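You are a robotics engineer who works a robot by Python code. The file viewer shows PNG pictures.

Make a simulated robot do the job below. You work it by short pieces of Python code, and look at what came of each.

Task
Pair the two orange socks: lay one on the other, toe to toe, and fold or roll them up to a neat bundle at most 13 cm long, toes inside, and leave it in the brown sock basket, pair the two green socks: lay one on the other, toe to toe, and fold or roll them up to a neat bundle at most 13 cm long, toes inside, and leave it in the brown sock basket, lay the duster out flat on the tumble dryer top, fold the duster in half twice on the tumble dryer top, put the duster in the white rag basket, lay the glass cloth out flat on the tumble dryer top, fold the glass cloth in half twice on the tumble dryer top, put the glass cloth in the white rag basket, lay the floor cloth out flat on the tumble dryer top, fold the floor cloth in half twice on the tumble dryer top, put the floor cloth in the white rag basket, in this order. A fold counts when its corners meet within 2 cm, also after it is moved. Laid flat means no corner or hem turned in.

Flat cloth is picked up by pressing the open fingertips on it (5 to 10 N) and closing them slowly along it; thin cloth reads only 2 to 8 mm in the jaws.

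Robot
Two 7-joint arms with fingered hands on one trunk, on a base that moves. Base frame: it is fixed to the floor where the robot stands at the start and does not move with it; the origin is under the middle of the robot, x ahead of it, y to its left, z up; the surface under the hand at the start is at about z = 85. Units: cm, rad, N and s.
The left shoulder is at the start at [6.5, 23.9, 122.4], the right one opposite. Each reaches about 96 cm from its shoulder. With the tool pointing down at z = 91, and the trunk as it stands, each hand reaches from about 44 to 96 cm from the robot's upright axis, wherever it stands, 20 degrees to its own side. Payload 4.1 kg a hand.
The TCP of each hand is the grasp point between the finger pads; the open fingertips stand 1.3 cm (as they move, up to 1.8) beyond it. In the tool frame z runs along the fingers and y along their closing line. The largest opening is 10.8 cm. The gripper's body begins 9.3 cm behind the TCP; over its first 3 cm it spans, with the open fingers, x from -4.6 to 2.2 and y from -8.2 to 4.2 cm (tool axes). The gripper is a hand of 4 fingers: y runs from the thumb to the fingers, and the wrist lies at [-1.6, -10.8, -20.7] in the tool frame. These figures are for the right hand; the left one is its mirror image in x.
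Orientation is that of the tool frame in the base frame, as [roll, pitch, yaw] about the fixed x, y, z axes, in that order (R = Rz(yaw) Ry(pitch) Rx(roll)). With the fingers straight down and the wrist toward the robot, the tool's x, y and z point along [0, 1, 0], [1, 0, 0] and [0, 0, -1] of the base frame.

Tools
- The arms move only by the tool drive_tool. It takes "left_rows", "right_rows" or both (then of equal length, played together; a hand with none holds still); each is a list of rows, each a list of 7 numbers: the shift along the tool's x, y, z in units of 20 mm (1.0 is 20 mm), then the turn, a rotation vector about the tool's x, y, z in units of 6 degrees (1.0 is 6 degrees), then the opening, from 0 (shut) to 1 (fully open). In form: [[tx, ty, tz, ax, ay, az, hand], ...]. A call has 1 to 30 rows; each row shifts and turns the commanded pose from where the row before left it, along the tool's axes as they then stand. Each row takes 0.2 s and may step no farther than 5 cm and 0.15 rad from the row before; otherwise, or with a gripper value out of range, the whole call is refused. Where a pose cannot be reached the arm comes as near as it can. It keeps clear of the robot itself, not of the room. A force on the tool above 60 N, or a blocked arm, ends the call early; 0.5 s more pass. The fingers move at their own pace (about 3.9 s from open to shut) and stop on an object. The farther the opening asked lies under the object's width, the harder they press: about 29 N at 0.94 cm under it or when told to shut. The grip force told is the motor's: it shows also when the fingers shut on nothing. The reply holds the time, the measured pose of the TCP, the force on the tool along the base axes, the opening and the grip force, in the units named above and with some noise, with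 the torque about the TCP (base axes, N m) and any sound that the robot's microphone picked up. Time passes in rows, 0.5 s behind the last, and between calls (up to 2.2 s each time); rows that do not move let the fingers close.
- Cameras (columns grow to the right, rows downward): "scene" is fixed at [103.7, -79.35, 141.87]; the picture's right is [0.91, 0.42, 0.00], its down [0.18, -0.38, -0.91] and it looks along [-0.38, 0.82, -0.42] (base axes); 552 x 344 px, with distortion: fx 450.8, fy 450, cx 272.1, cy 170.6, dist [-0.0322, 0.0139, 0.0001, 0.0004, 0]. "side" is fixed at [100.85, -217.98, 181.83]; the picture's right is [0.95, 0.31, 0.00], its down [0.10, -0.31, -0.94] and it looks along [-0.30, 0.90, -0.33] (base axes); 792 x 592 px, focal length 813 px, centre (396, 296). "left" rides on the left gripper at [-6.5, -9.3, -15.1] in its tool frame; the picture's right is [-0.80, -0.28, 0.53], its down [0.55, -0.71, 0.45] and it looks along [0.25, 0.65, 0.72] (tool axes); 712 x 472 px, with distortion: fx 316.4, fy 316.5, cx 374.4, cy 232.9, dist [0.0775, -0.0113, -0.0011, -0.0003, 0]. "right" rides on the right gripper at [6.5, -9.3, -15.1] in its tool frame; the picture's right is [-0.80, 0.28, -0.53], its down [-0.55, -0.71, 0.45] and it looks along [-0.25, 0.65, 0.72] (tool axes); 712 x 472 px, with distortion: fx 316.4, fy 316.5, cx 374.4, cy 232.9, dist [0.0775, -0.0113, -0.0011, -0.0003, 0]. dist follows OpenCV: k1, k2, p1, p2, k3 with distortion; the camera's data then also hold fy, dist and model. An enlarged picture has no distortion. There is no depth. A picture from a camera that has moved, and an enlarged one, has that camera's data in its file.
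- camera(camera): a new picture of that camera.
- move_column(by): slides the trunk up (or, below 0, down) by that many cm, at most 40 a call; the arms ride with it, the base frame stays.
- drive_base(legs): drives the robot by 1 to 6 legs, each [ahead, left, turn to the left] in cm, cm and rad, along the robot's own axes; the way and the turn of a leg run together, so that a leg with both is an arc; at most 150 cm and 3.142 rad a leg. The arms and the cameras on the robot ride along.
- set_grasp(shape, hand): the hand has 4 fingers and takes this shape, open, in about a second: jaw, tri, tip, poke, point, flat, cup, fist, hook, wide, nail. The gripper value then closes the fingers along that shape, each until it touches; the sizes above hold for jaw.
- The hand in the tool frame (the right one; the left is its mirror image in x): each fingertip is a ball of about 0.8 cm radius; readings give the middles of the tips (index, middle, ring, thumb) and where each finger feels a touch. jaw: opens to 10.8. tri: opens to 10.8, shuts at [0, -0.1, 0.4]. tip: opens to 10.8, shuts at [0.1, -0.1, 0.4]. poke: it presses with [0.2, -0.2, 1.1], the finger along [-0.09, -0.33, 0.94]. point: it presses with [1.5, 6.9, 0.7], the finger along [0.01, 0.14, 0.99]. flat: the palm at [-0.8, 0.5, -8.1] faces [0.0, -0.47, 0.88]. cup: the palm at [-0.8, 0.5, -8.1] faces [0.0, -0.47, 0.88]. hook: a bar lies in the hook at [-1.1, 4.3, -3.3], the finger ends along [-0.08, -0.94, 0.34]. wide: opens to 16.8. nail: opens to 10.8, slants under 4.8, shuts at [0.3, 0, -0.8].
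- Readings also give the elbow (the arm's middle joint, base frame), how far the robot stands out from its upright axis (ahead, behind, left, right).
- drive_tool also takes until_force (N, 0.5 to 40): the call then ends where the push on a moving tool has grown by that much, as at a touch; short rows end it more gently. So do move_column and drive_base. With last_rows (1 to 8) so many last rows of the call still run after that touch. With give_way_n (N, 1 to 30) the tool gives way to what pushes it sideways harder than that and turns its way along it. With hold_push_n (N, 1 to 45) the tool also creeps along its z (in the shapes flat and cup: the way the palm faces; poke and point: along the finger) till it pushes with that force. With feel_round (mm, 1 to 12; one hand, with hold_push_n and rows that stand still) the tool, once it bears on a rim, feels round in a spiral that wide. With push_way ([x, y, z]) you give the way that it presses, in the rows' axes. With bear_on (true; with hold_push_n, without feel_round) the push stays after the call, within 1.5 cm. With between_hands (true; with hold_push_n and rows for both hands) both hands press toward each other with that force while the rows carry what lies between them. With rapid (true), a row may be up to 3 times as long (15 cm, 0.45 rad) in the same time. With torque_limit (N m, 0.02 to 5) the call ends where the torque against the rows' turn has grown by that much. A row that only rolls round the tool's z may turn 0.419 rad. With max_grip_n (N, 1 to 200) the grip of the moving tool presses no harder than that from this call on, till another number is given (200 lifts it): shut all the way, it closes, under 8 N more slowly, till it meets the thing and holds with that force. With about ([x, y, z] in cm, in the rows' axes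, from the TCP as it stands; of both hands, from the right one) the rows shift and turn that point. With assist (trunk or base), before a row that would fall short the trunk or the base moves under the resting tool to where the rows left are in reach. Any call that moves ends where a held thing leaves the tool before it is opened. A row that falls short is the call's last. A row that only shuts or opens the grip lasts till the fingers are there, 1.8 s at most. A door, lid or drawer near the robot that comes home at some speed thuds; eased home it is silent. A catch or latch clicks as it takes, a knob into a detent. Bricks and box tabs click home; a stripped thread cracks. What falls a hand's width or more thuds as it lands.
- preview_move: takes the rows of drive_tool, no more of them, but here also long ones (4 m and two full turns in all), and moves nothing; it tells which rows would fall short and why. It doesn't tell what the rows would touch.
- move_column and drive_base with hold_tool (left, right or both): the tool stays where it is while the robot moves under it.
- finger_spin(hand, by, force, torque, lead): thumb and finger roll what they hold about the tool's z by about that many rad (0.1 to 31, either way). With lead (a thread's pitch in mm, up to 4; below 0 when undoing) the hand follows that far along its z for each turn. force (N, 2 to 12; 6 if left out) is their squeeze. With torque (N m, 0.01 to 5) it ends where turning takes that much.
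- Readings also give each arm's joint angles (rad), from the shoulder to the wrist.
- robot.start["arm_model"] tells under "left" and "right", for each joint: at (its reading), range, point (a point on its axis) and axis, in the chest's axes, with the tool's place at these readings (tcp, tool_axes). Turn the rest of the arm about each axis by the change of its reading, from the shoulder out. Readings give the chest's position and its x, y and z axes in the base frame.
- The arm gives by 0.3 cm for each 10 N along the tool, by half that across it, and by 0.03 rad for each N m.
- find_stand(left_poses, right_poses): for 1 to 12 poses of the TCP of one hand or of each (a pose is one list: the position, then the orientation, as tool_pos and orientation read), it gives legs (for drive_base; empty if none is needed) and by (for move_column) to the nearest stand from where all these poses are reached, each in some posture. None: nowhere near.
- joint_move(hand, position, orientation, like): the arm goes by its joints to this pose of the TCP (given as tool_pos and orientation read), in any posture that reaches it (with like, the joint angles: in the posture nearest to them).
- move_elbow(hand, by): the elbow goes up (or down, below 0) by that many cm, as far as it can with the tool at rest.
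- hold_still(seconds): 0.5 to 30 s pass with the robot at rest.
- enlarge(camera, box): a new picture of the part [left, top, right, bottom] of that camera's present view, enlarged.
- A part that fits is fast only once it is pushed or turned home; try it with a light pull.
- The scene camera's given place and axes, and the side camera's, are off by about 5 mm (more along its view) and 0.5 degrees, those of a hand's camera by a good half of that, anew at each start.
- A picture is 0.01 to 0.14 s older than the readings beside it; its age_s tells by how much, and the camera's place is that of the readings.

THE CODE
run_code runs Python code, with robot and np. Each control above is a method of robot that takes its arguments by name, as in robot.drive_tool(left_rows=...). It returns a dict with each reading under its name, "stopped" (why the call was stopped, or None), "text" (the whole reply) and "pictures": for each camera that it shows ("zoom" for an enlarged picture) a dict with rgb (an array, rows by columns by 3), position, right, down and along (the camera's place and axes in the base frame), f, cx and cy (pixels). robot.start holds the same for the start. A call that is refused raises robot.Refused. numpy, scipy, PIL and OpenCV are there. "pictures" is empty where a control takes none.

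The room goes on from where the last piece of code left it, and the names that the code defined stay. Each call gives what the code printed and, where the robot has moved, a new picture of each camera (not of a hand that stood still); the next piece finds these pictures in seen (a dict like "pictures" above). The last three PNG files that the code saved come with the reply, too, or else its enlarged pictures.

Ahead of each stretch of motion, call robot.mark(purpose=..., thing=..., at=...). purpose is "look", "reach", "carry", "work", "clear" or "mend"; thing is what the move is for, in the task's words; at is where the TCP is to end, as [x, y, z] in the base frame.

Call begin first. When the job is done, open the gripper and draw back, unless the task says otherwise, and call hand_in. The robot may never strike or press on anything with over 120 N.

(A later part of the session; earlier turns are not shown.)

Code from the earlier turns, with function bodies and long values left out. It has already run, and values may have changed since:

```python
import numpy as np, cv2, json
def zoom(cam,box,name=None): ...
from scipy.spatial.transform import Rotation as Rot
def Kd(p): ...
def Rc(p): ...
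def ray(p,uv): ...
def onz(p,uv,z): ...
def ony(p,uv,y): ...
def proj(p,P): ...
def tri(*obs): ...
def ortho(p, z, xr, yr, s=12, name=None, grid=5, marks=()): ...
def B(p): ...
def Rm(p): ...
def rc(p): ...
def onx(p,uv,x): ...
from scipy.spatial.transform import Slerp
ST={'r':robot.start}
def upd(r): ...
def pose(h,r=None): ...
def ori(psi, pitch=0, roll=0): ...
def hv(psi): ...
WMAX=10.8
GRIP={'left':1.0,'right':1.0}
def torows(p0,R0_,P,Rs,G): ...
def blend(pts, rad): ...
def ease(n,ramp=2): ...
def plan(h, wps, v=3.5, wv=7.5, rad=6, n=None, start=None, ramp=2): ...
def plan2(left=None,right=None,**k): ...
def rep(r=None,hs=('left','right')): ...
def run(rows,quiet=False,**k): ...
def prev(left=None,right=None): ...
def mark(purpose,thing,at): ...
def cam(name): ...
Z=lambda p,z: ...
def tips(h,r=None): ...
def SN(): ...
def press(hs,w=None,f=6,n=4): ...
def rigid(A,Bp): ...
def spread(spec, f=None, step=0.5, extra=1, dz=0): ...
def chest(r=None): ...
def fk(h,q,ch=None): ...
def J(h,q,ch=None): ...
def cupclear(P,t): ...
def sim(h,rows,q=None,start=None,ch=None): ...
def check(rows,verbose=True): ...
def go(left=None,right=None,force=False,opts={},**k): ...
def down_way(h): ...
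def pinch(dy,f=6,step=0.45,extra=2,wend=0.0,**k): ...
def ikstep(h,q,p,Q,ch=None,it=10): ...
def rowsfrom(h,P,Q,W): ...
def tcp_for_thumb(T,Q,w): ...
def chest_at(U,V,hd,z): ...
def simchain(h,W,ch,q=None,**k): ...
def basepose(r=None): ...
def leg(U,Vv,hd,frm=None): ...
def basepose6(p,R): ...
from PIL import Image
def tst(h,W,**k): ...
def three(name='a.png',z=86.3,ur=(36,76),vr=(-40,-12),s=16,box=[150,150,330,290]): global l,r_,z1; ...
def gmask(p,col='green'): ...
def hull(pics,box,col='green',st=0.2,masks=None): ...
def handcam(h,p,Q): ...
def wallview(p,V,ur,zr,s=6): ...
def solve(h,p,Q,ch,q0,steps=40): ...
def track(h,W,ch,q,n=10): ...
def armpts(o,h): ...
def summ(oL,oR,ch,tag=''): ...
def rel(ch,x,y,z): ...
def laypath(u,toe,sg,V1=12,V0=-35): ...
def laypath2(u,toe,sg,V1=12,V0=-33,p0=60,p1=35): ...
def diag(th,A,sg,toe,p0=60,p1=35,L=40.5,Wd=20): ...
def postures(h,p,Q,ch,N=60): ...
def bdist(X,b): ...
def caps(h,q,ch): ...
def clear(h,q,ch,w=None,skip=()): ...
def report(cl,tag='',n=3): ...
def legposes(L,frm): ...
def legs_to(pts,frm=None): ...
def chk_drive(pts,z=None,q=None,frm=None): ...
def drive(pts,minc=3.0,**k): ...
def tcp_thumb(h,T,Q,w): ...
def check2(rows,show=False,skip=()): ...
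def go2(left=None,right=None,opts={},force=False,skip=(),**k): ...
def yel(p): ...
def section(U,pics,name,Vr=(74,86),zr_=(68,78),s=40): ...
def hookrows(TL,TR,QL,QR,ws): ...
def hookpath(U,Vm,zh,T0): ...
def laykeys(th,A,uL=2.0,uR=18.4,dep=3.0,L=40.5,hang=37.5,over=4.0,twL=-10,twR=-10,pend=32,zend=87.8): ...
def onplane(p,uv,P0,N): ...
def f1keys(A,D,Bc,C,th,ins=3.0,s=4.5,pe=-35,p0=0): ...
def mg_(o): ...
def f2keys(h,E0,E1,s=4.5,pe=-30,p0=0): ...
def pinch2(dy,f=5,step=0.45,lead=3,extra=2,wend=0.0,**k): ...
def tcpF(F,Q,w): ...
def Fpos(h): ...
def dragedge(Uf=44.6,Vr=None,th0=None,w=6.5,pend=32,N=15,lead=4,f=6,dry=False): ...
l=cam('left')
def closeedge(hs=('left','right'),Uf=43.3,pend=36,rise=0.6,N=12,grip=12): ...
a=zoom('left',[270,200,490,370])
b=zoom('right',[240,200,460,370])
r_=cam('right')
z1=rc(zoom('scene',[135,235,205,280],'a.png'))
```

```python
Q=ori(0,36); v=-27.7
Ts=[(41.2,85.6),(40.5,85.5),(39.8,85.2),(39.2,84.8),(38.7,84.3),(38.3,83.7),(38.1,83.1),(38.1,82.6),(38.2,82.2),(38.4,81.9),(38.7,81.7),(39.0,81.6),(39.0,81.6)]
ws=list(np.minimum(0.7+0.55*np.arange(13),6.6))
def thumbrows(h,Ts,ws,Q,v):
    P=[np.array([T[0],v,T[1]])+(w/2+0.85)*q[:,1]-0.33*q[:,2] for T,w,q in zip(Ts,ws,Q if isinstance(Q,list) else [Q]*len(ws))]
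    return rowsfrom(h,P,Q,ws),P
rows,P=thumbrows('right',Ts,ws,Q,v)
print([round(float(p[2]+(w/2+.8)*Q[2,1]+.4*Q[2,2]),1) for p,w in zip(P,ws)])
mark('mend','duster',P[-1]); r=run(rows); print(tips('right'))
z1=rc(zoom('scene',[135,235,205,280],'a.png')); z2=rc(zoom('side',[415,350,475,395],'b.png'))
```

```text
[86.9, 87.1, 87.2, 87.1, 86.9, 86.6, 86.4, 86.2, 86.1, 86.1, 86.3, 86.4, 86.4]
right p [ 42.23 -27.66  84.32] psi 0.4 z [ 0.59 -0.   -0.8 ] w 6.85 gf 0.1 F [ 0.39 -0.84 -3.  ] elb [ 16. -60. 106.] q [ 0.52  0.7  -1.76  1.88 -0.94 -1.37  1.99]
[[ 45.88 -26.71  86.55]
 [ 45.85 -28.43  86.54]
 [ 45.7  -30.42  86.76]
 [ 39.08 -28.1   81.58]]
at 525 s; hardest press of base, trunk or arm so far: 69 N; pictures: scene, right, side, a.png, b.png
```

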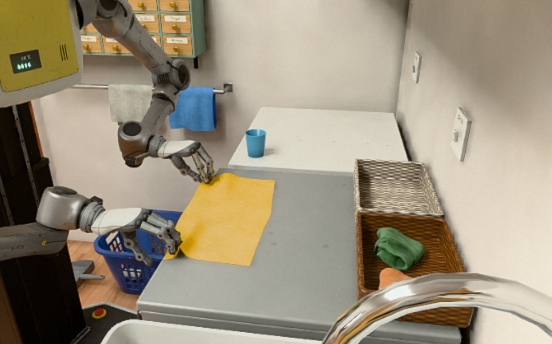

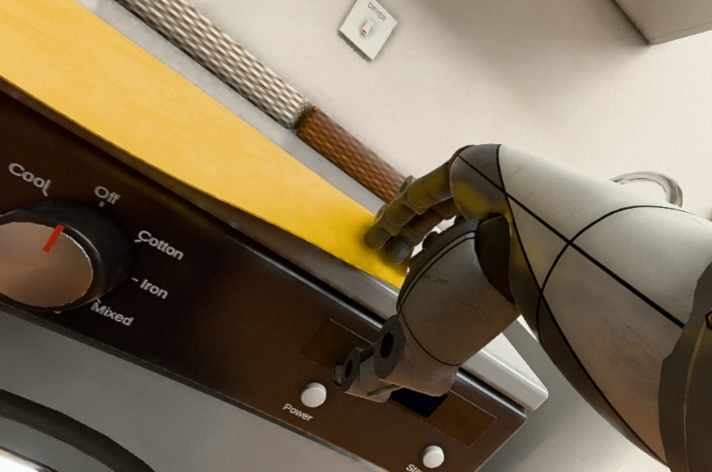

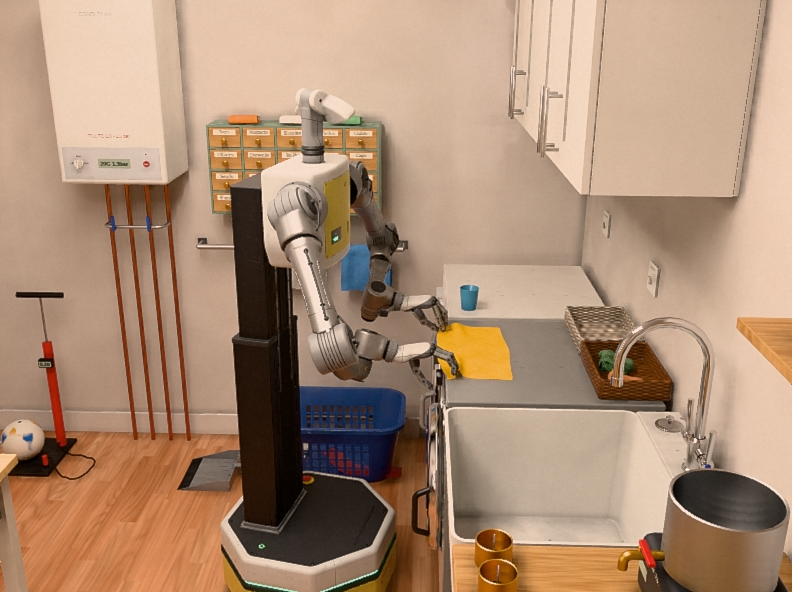

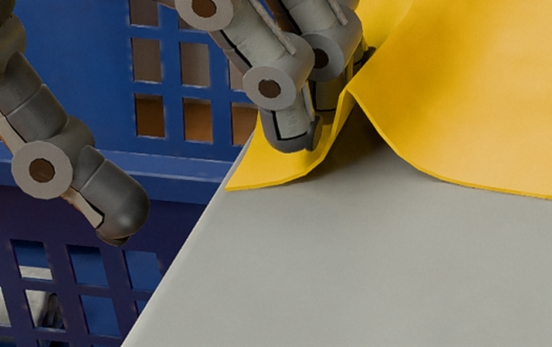

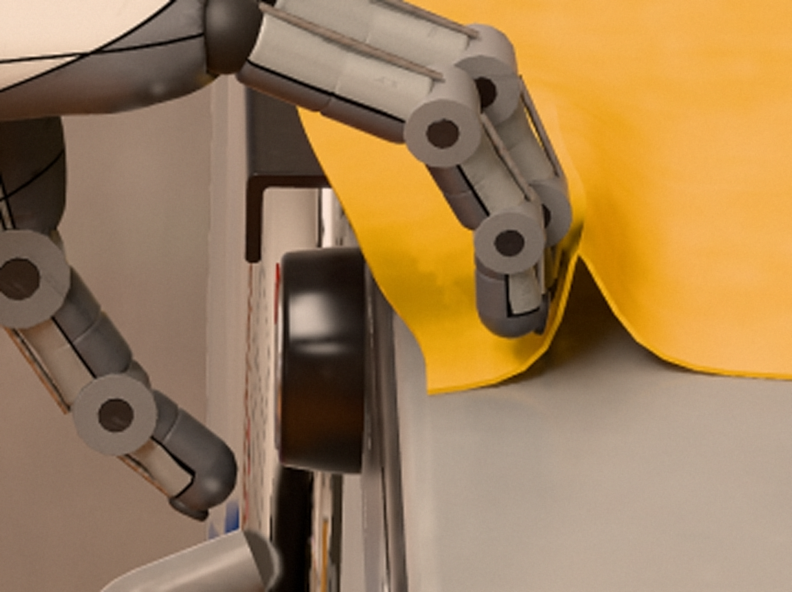

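```python
z1=rc(zoom('scene',[140,155,310,280],'a.png')); z2=rc(zoom('side',[415,305,535,395],'b.png')); l=cam('left'); Image.fromarray(l['rgb']).save('c.png')
```

```text
at 525 s; hardest press of base, trunk or arm so far: 69 N; pictures: a.png, b.png, c.png
```

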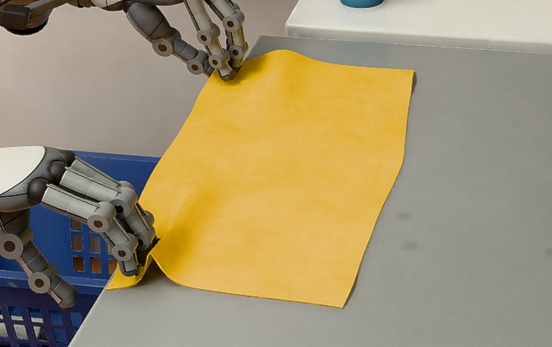

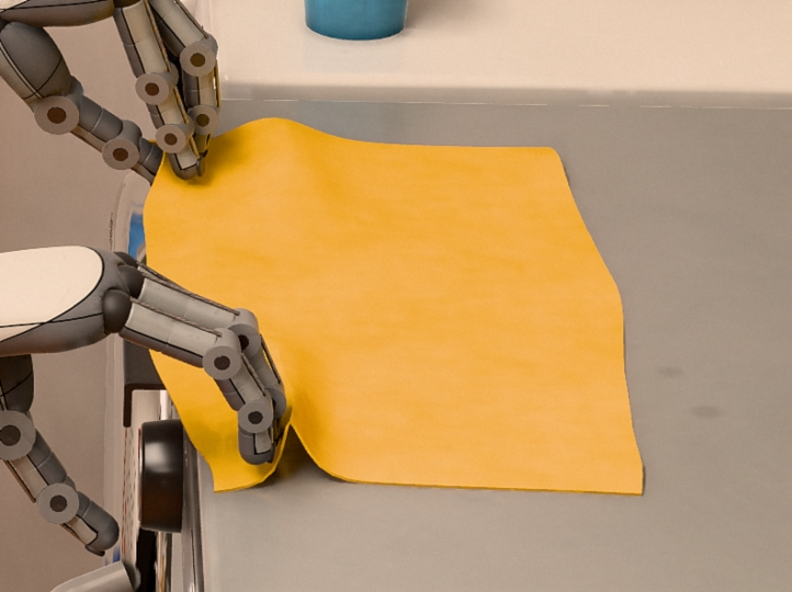

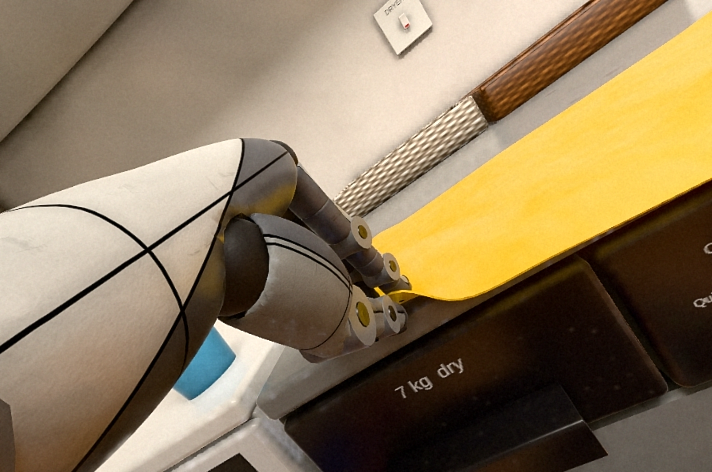

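```python
def fingerrows(h,Fs,ws,Q):
    Qs=Q if isinstance(Q,list) else [Q]*len(ws); P=[tcpF(F,q,w) for F,w,q in zip(Fs,ws,Qs)]
    return rowsfrom(h,P,Q,ws),P
Q=ori(0,33); v=-27.6
Fs=[(45.7,86.15),(45.5,85.85),(45.1,85.85),(44.7,85.85),(44.5,85.9),(44.4,86.8),(44.7,87.9),(45.6,88.5),(46.5,88.2),(46.9,87.4),(46.9,86.6),(46.9,86.0),(46.8,85.8),(46.4,85.8),(45.8,85.8),(45.2,85.8),(44.9,85.8),(44.9,85.8)]
rows,P=fingerrows('right',[(a,v,b) for a,b in Fs],[6.6]*len(Fs),Q)
mark('mend','duster',P[-1]); r=run(rows); print(tips('right'))
z1=rc(zoom('scene',[135,235,205,280],'a.png')); z2=rc(zoom('side',[415,350,475,395],'b.png'))
```

```text
right p [ 41.25 -27.59  84.  ] psi 0.1 z [ 0.55  0.   -0.84] w 6.82 gf 0.1 F [3.53 0.36 0.  ] elb [ 15. -60. 106.] q [ 0.51  0.71 -1.76  1.92 -0.9  -1.36  1.95]
[[ 44.88 -26.63  85.83]
 [ 44.91 -28.62  85.9 ]
 [ 44.71 -30.36  86.21]
 [ 37.96 -28.    81.44]]
at 530 s; hardest press of base, trunk or arm so far: 69 N; pictures: scene, right, side, a.png, b.png
```

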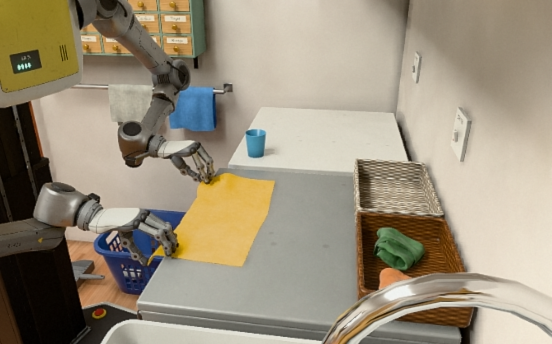

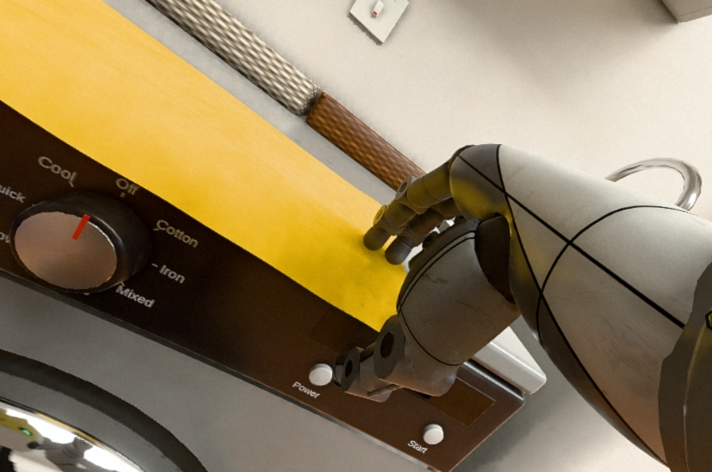

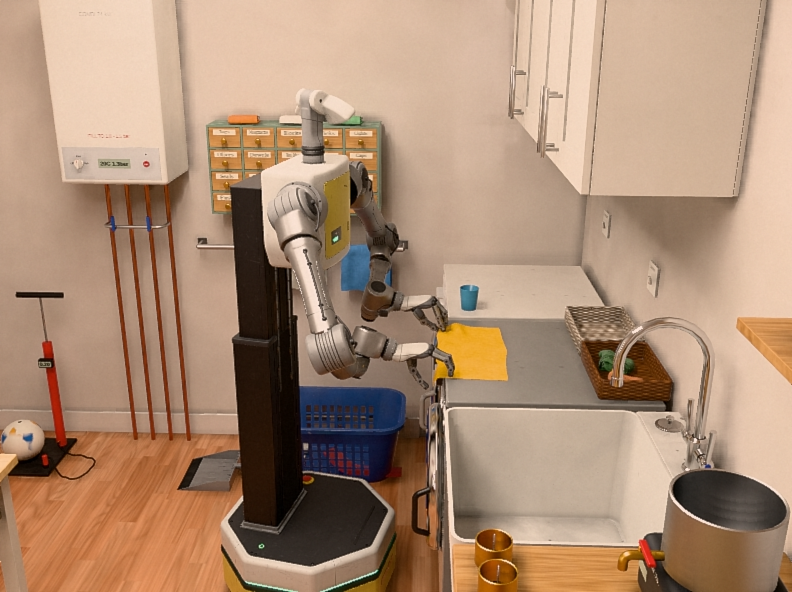

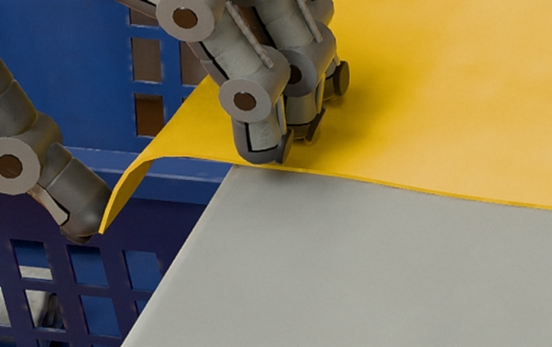

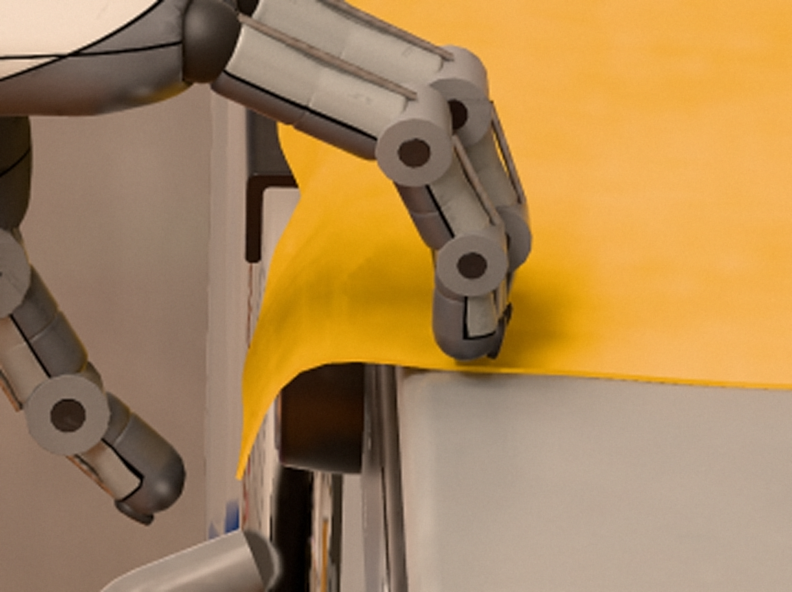

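```python
SC=[(38.6,80.9,39,6.3),(39.5,80.5,45,6.0),(40.4,80.5,50,5.5),(41.0,80.7,54,5.0),(41.2,81.5,57,4.5),(41.3,82.5,58,4.0),(41.4,83.5,58,3.4),(41.5,84.4,56,2.8),(41.7,85.0,53,2.2),(41.9,85.4,50,1.6),(42.1,85.6,47,1.0),(42.2,85.7,44,0.4),(42.2,85.8,42,0.0),(42.2,85.8,42,0.0),(42.2,85.8,42,0.0)]
rows,P=thumbrows('right',[s[:2] for s in SC],[s[3] for s in SC],[ori(0,s[2]) for s in SC],-27.4)
ok=check2(rows,show=False); t=robot.preview_move(**rows)['text']; print(t[:400])
if 'every row' in t:
    mark('mend','duster',P[-1]); r=run(rows,max_grip_n=12); print(tips('right'))
    z1=rc(zoom('scene',[135,235,205,280],'a.png')); z2=rc(zoom('side',[415,350,475,395],'b.png'))
```

```text
chk right n 15 margin 0.50(j6) err 0.00 elb [ 15. -60. 106.] q [ 0.5   0.69 -1.74  1.89 -1.04 -1.4   1.99]
  clear right panel 4.2, machines 5.5, doors 7.9
every row is in reach
right fingertips at the last pose, as now bent (base frame): [[51.3, -13.2, 88.8], [51.8, -15.0, 88.8], [52.1, -16.8, 89.2], [45.8, -16.1, 83.5]]
right p [ 42.6  -27.35  86.55] psi -0.3 z [ 0.67 -0.   -0.74] w 0.0 gf 12.1 F [ 1.28 -0.25 -0.1 ] elb [ 16. -60. 106.] q [ 0.51  0.69 -1.75  1.88 -1.03 -1.41  2.  ]
[[ 43.33 -26.44  86.52]
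 [ 43.02 -28.41  86.2 ]
 [ 42.69 -30.12  86.58]
 [ 42.02 -27.36  85.48]]
at 534 s; hardest press of base, trunk or arm so far: 69 N; pictures: scene, right, side, a.png, b.png
```

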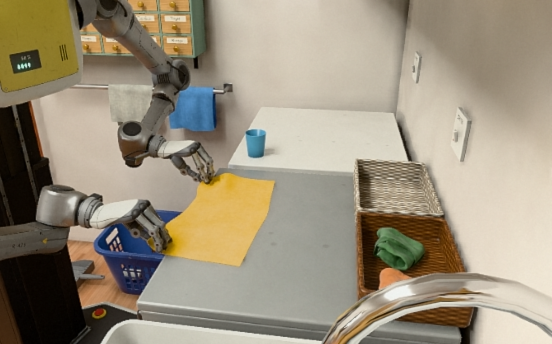

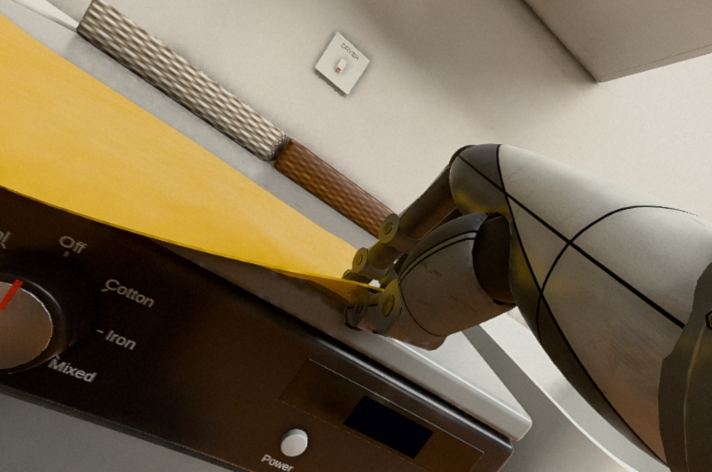

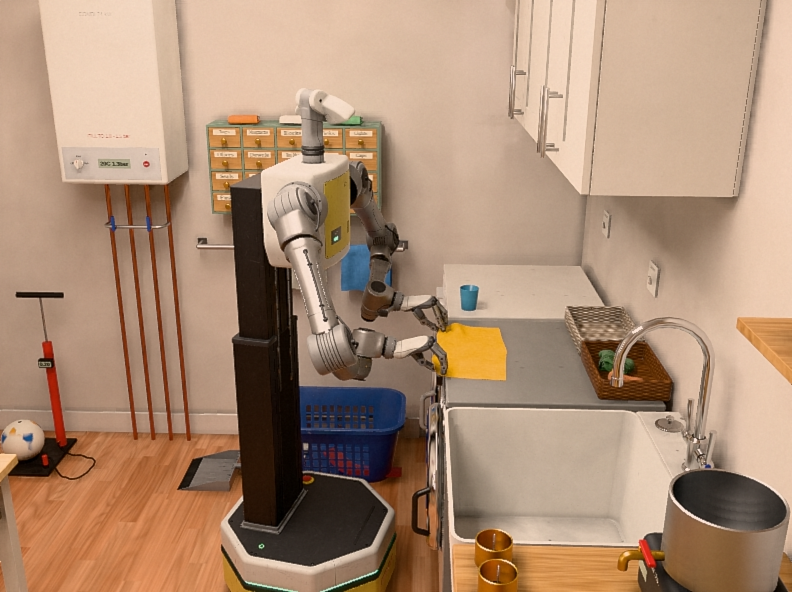

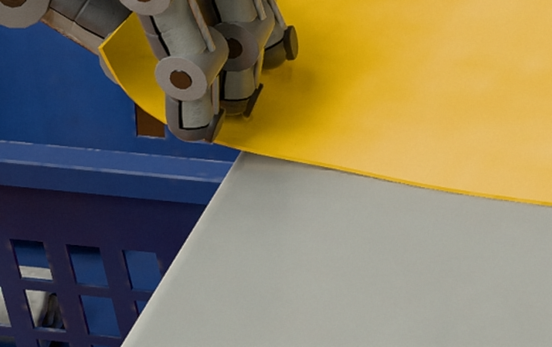

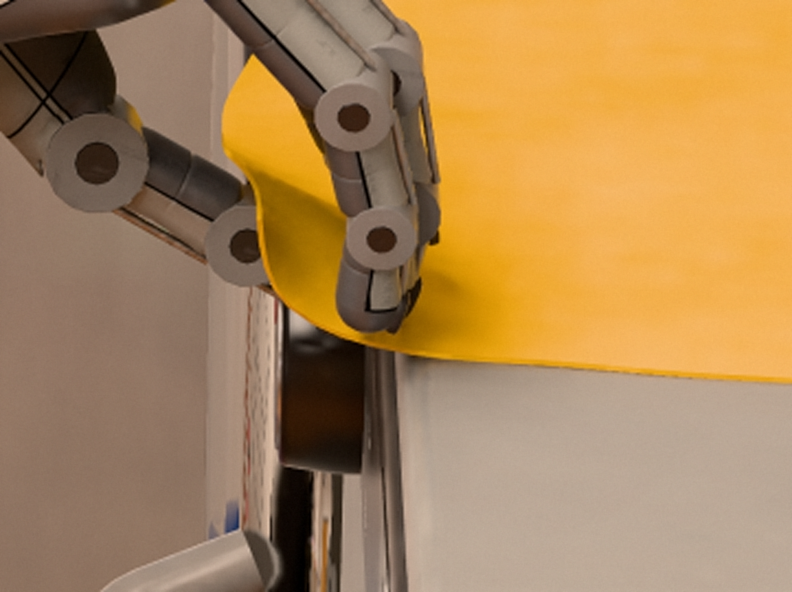

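```python
z1=rc(zoom('scene',[130,160,330,290])); z2=rc(zoom('side',[415,305,535,395]))
Image.fromarray(np.vstack([ortho(p,85.15,(38,66),(-36,14),17,grid=2) for p in (z1,z2)])).save('a.png')
zl=rc(zoom('left',[330,240,470,340],'b.png')); zs=rc(zoom('scene',[180,160,250,205],'c.png'))
```

```text
at 534 s; hardest press of base, trunk or arm so far: 69 N; pictures: a.png, b.png, c.png
```

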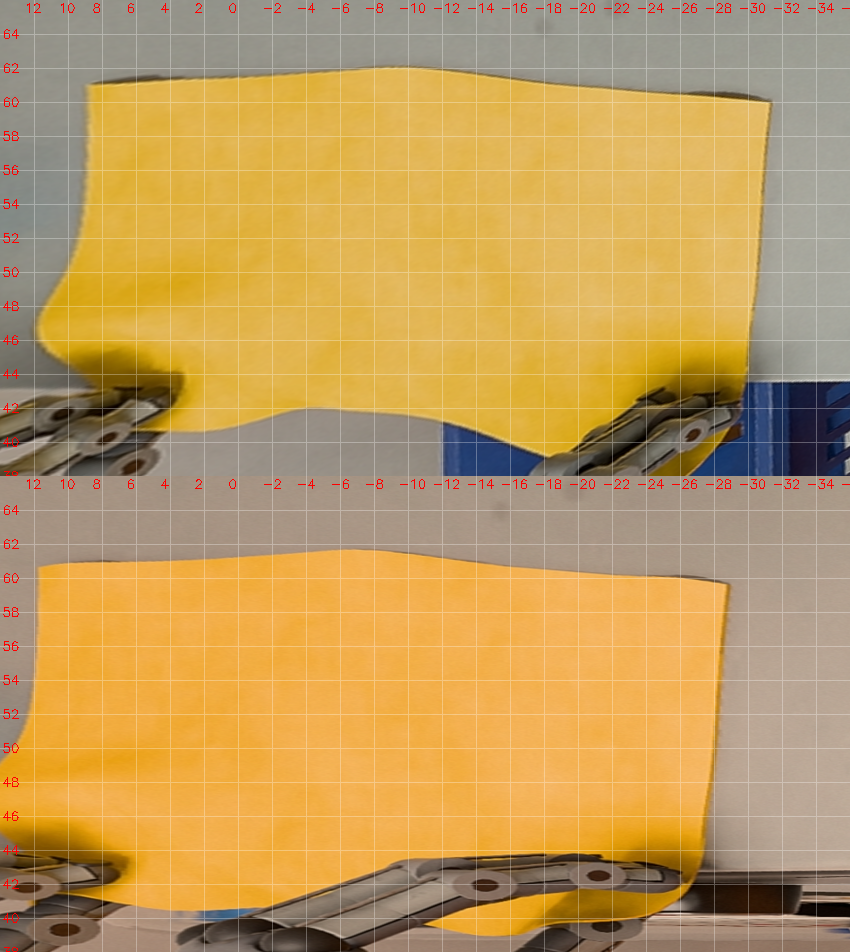

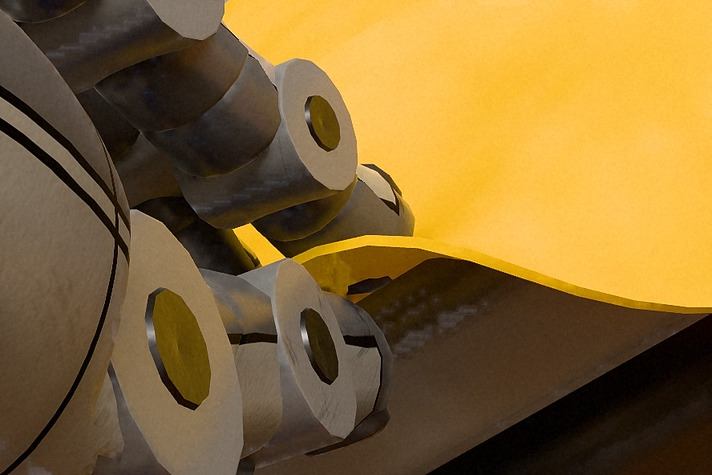

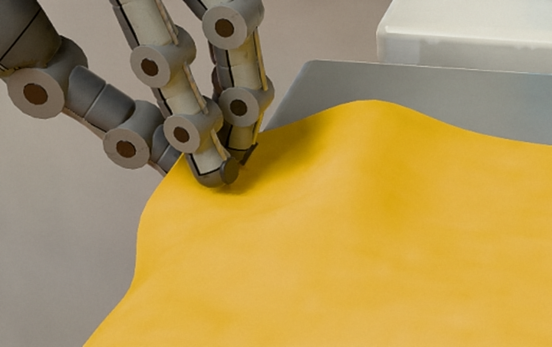

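```python
WR=[((44.0,-27.5,89.4),ori(0,27)),((48.5,-27.6,91.4),ori(0,0)),((53,-27.8,90.4),ori(0,-26)),((55.3,-27.8,88.1),ori(0,-42))]
WL=[((43.8,4.3,90.4),ori(0,23)),((49.5,4.5,93.0),ori(0,-2)),((55.5,4.7,91.5),ori(0,-27)),((58.2,4.7,88.2),ori(0,-42))]
def keyrows(h,W,ns,w=None,ramp=2):
    # spline through the keys, timed by key index so that both hands stay in step
    from scipy.interpolate import CubicSpline
    p0,Q0=pose(h); Ps=np.array([p0]+[np.array(k[0],float) for k in W]); Qs=[Q0]+[k[1] for k in W]; kk=np.r_[0,np.cumsum(ns)]; N=int(kk[-1])+ramp
    ts=np.clip(ease(N,ramp)*kk[-1],0,kk[-1]); P=CubicSpline(kk,Ps,bc_type='natural')(ts); Q=Slerp(kk,Rot.from_matrix(np.array(Qs)))(ts).as_matrix()
    ws=[GRIP[h]*WMAX]
    for k in W: ws.append(k[2] if len(k)>2 else ws[-1])
    return rowsfrom(h,list(P),list(Q),list(np.interp(ts,kk,ws)))
def gok(left=None,right=None,ns=None,opts={},skip=(),force=False,ramp=2):
    rows={}
    for h,W in (('left',left),('right',right)):
        if W: rows.update(keyrows(h,W,ns,ramp=ramp))
    ok=check2(rows,skip=skip); A=np.vstack(list(rows.values())); print('  step %.1f cm %.1f deg'%(2*np.linalg.norm(A[:,:3],axis=1).max(),6*np.linalg.norm(A[:,3:6],axis=1).max()))
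    t=robot.preview_move(**{k:v[:30] for k,v in rows.items()})['text']
    if 'every row' not in t: print('PREVIEW',t[:600]); return None
    if ok or force: return run(rows,**opts)
    print('NOT MOVED')
mark('work','duster',WR[-1][0])
r=gok(WL,WR,[4,4,4,4])
z1=rc(zoom('scene',[165,235,275,290],'a.png')); z2=rc(zoom('side',[440,345,520,400],'b.png'))
```

```text
chk left n 18 margin 0.06(j4) err 0.00 elb [ 42.  32. 119.] q [ 0.75  0.96 -1.06  1.79  1.21 -1.44  1.13]
  clear left machines 7.5, panel 8.5, doors 13.5
 chk right n 18 margin 0.31(j4) err 0.00 elb [ 36. -52. 120.] q [ 1.13  0.48 -1.39  1.48  1.3  -1.38  1.01]
  clear right machines 7.3, panel 8.0, doors 13.4
  step 1.7 cm 6.8 deg
left p [58.22  4.82 87.81] psi 0.1 z [-0.67  0.   -0.74] w 0.0 gf 12.5 F [-1.74  1.94  0.7 ] elb [ 42.  32. 118.] q [ 0.74  0.96 -1.06  1.79  1.21 -1.44  1.14]
right p [ 55.31 -27.79  88.  ] psi -0.1 z [-0.67 -0.   -0.74] w 0.0 gf 12.0 F [ 1.97 -1.49 -2.4 ] elb [ 36. -52. 120.] q [ 1.13  0.48 -1.39  1.49  1.3  -1.39  1.01]
at 538 s; hardest press of base, trunk or arm so far: 69 N; pictures: scene, right, left, side, a.png, b.png
```

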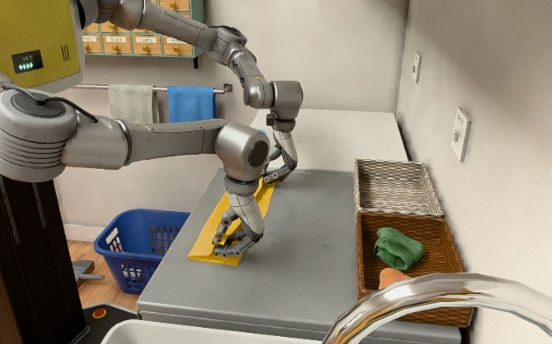

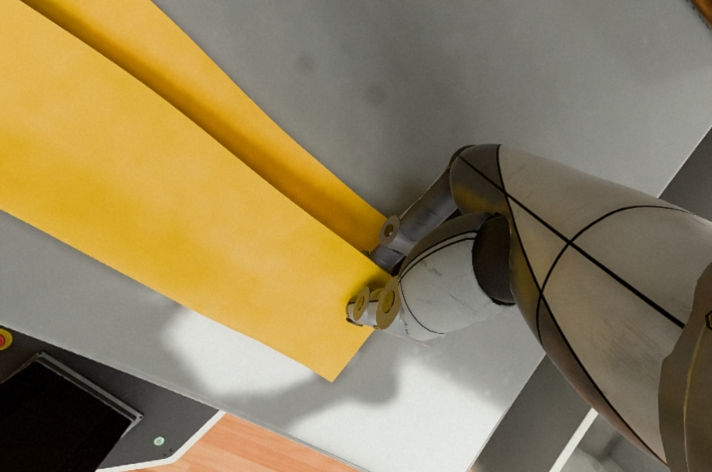

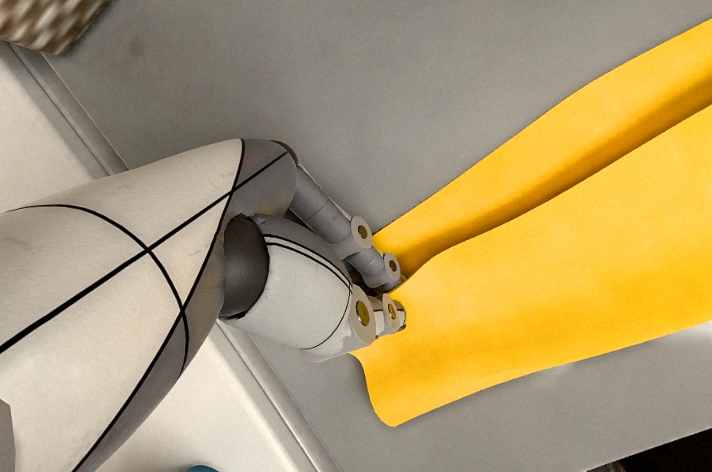

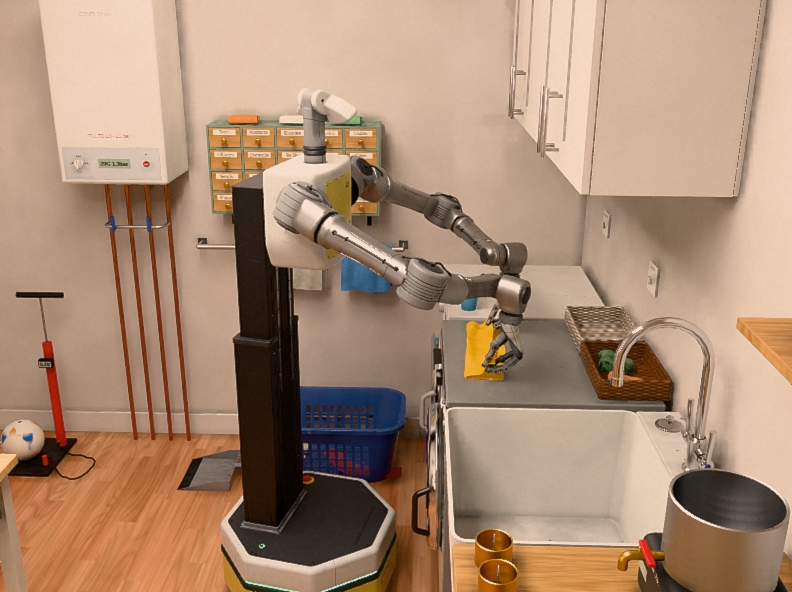

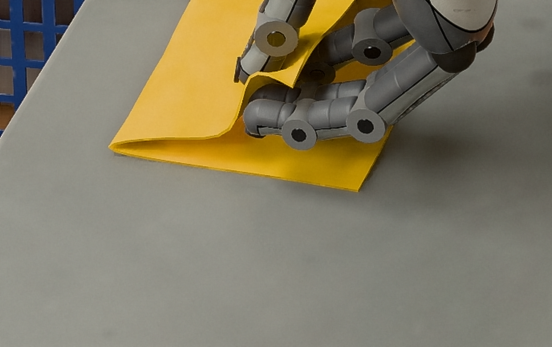

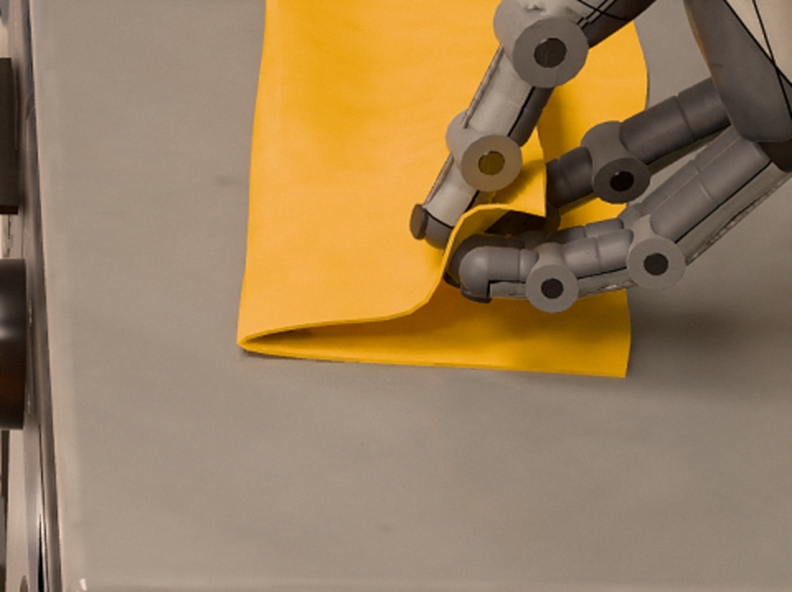

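```python
l=cam('left'); r_=cam('right'); z1=rc(zoom('scene',[170,160,310,280]))
Image.fromarray(np.vstack([ortho(p,85.4,(44,66),(-36,14),17,grid=2) for p in (l,r_,z1)])).save('a.png')
zoom('left',[300,220,500,440],'b.png'); zoom('side',[450,310,530,360],'c.png')
```

```text
at 538 s; hardest press of base, trunk or arm so far: 69 N; pictures: a.png, b.png, c.png
```

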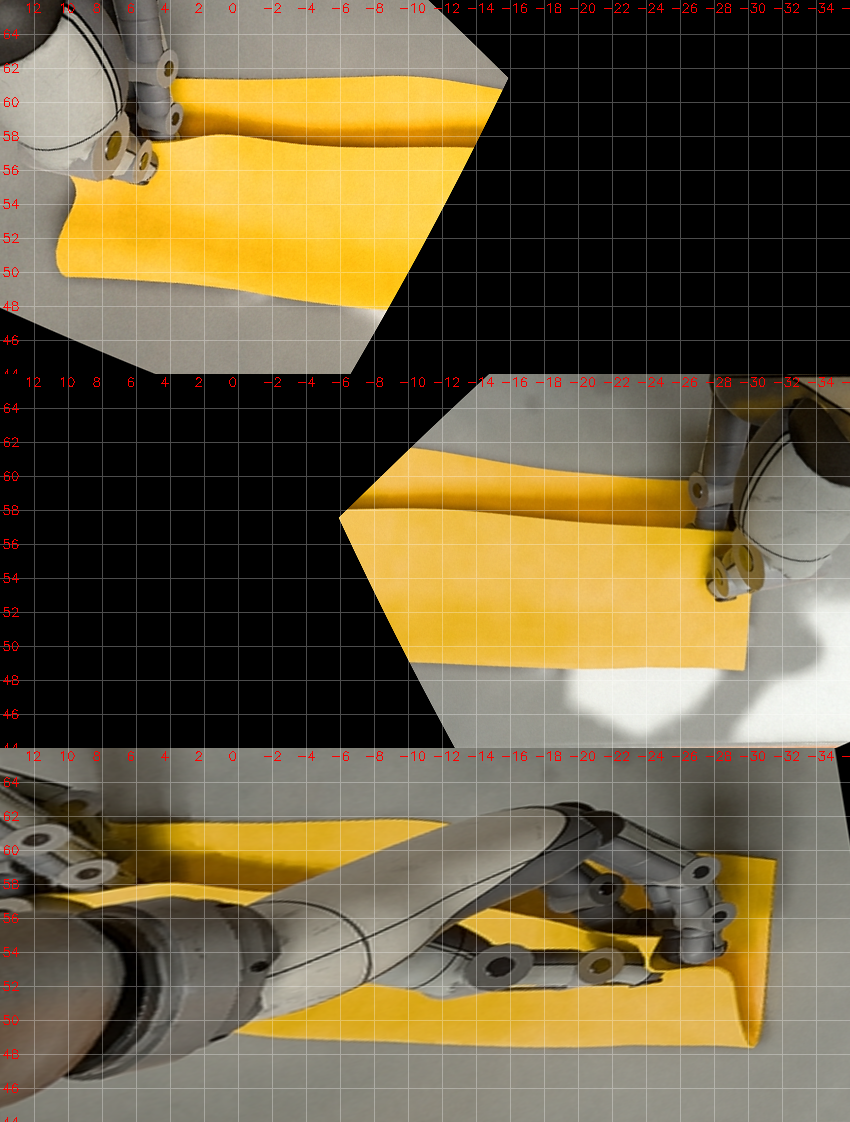

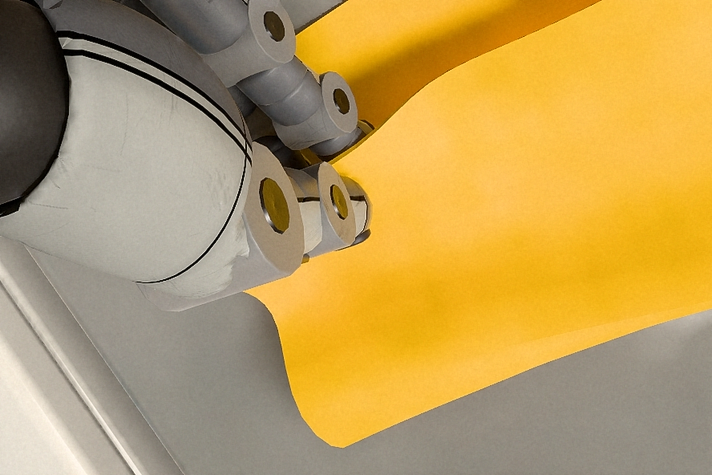

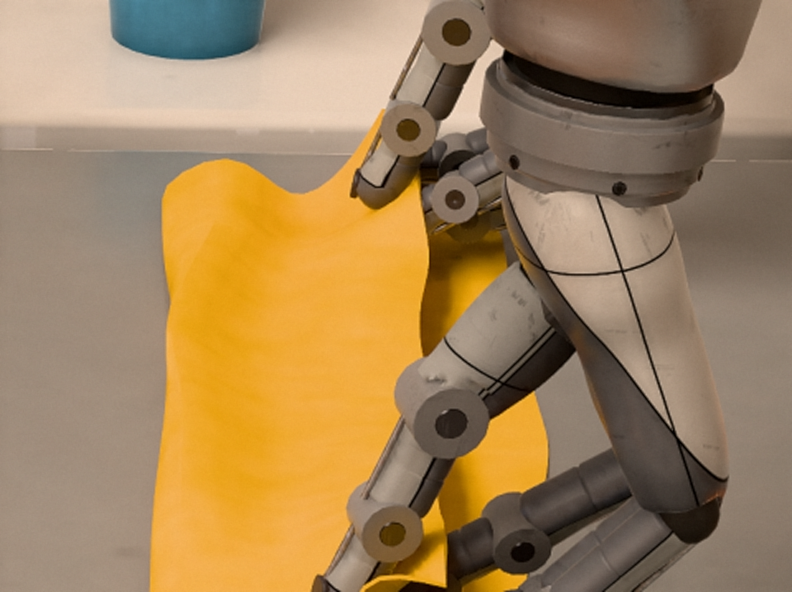

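```python
rows={}
for h,pull,out in (('left',1.3,3.4),('right',0.4,5.6)):
    p,Q=pose(h); F=p+0.8*Q[:,1]+0.4*Q[:,2]; zf=86.95
    Fs=[F+[pull*.5,0,(zf-F[2])*.5],Z(F+[pull,0,0],zf)]+[Z(F+[pull+out*t,0,0],zf+z) for t,z in ((0.03,0),(0.08,0),(0.2,0),(0.38,0),(0.58,0),(0.8,0.1),(1,0.5),(1.12,1.8),(1.15,3.8),(1.12,6),(1.1,7))]
    ws=[0,0,1.3,1.6,2.1,2.5,2.8,3,3,3,3,3,3]
    rr,P=fingerrows(h,Fs,ws,Q); rows.update(rr)
ok=check2(rows); t=robot.preview_move(**rows)['text']; print(t[:60])
if ok and 'every row' in t:
    mark('clear','duster',P[-1]); r=run(rows)
    l=cam('left'); r_=cam('right'); z1=rc(zoom('scene',[170,160,310,280]))
    Image.fromarray(np.vstack([ortho(p,85.4,(44,66),(-36,14),17,grid=2) for p in (l,r_,z1)])).save('a.png')
    zoom('side',[450,310,530,390],'b.png')
```

```text
chk left n 13 margin 0.46(j6) err 0.00 elb [ 44.  31. 122.] q [ 0.87  1.   -1.    1.76  1.34 -1.55  1.1 ]
  clear left machines 7.0, baskets 11.6, cup 13.9
 chk right n 13 margin 0.52(j6) err 0.00 elb [ 39. -49. 125.] q [ 1.26  0.45 -1.31  1.35  1.42 -1.48  0.91]
  clear right machines 6.9, baskets 12.9, sink 15.3
every row is in reach
left fingertips at the last pose, as n
left p [62.22  4.87 95.71] psi -0.0 z [-0.67  0.   -0.74] w 3.02 gf 0.0 F [-0.69  1.23 -1.9 ] elb [ 44.  31. 122.] q [ 0.86  0.99 -0.98  1.76  1.33 -1.55  1.09]
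right p [ 60.73 -27.81  95.76] psi -0.1 z [-0.67 -0.   -0.74] w 2.79 gf 0.2 F [ 2.99 -1.56 -3.4 ] elb [ 39. -49. 125.] q [ 1.26  0.45 -1.32  1.35  1.42 -1.48  0.91]
at 542 s; hardest press of base, trunk or arm so far: 69 N; pictures: scene, right, left, side, a.png, b.png
```

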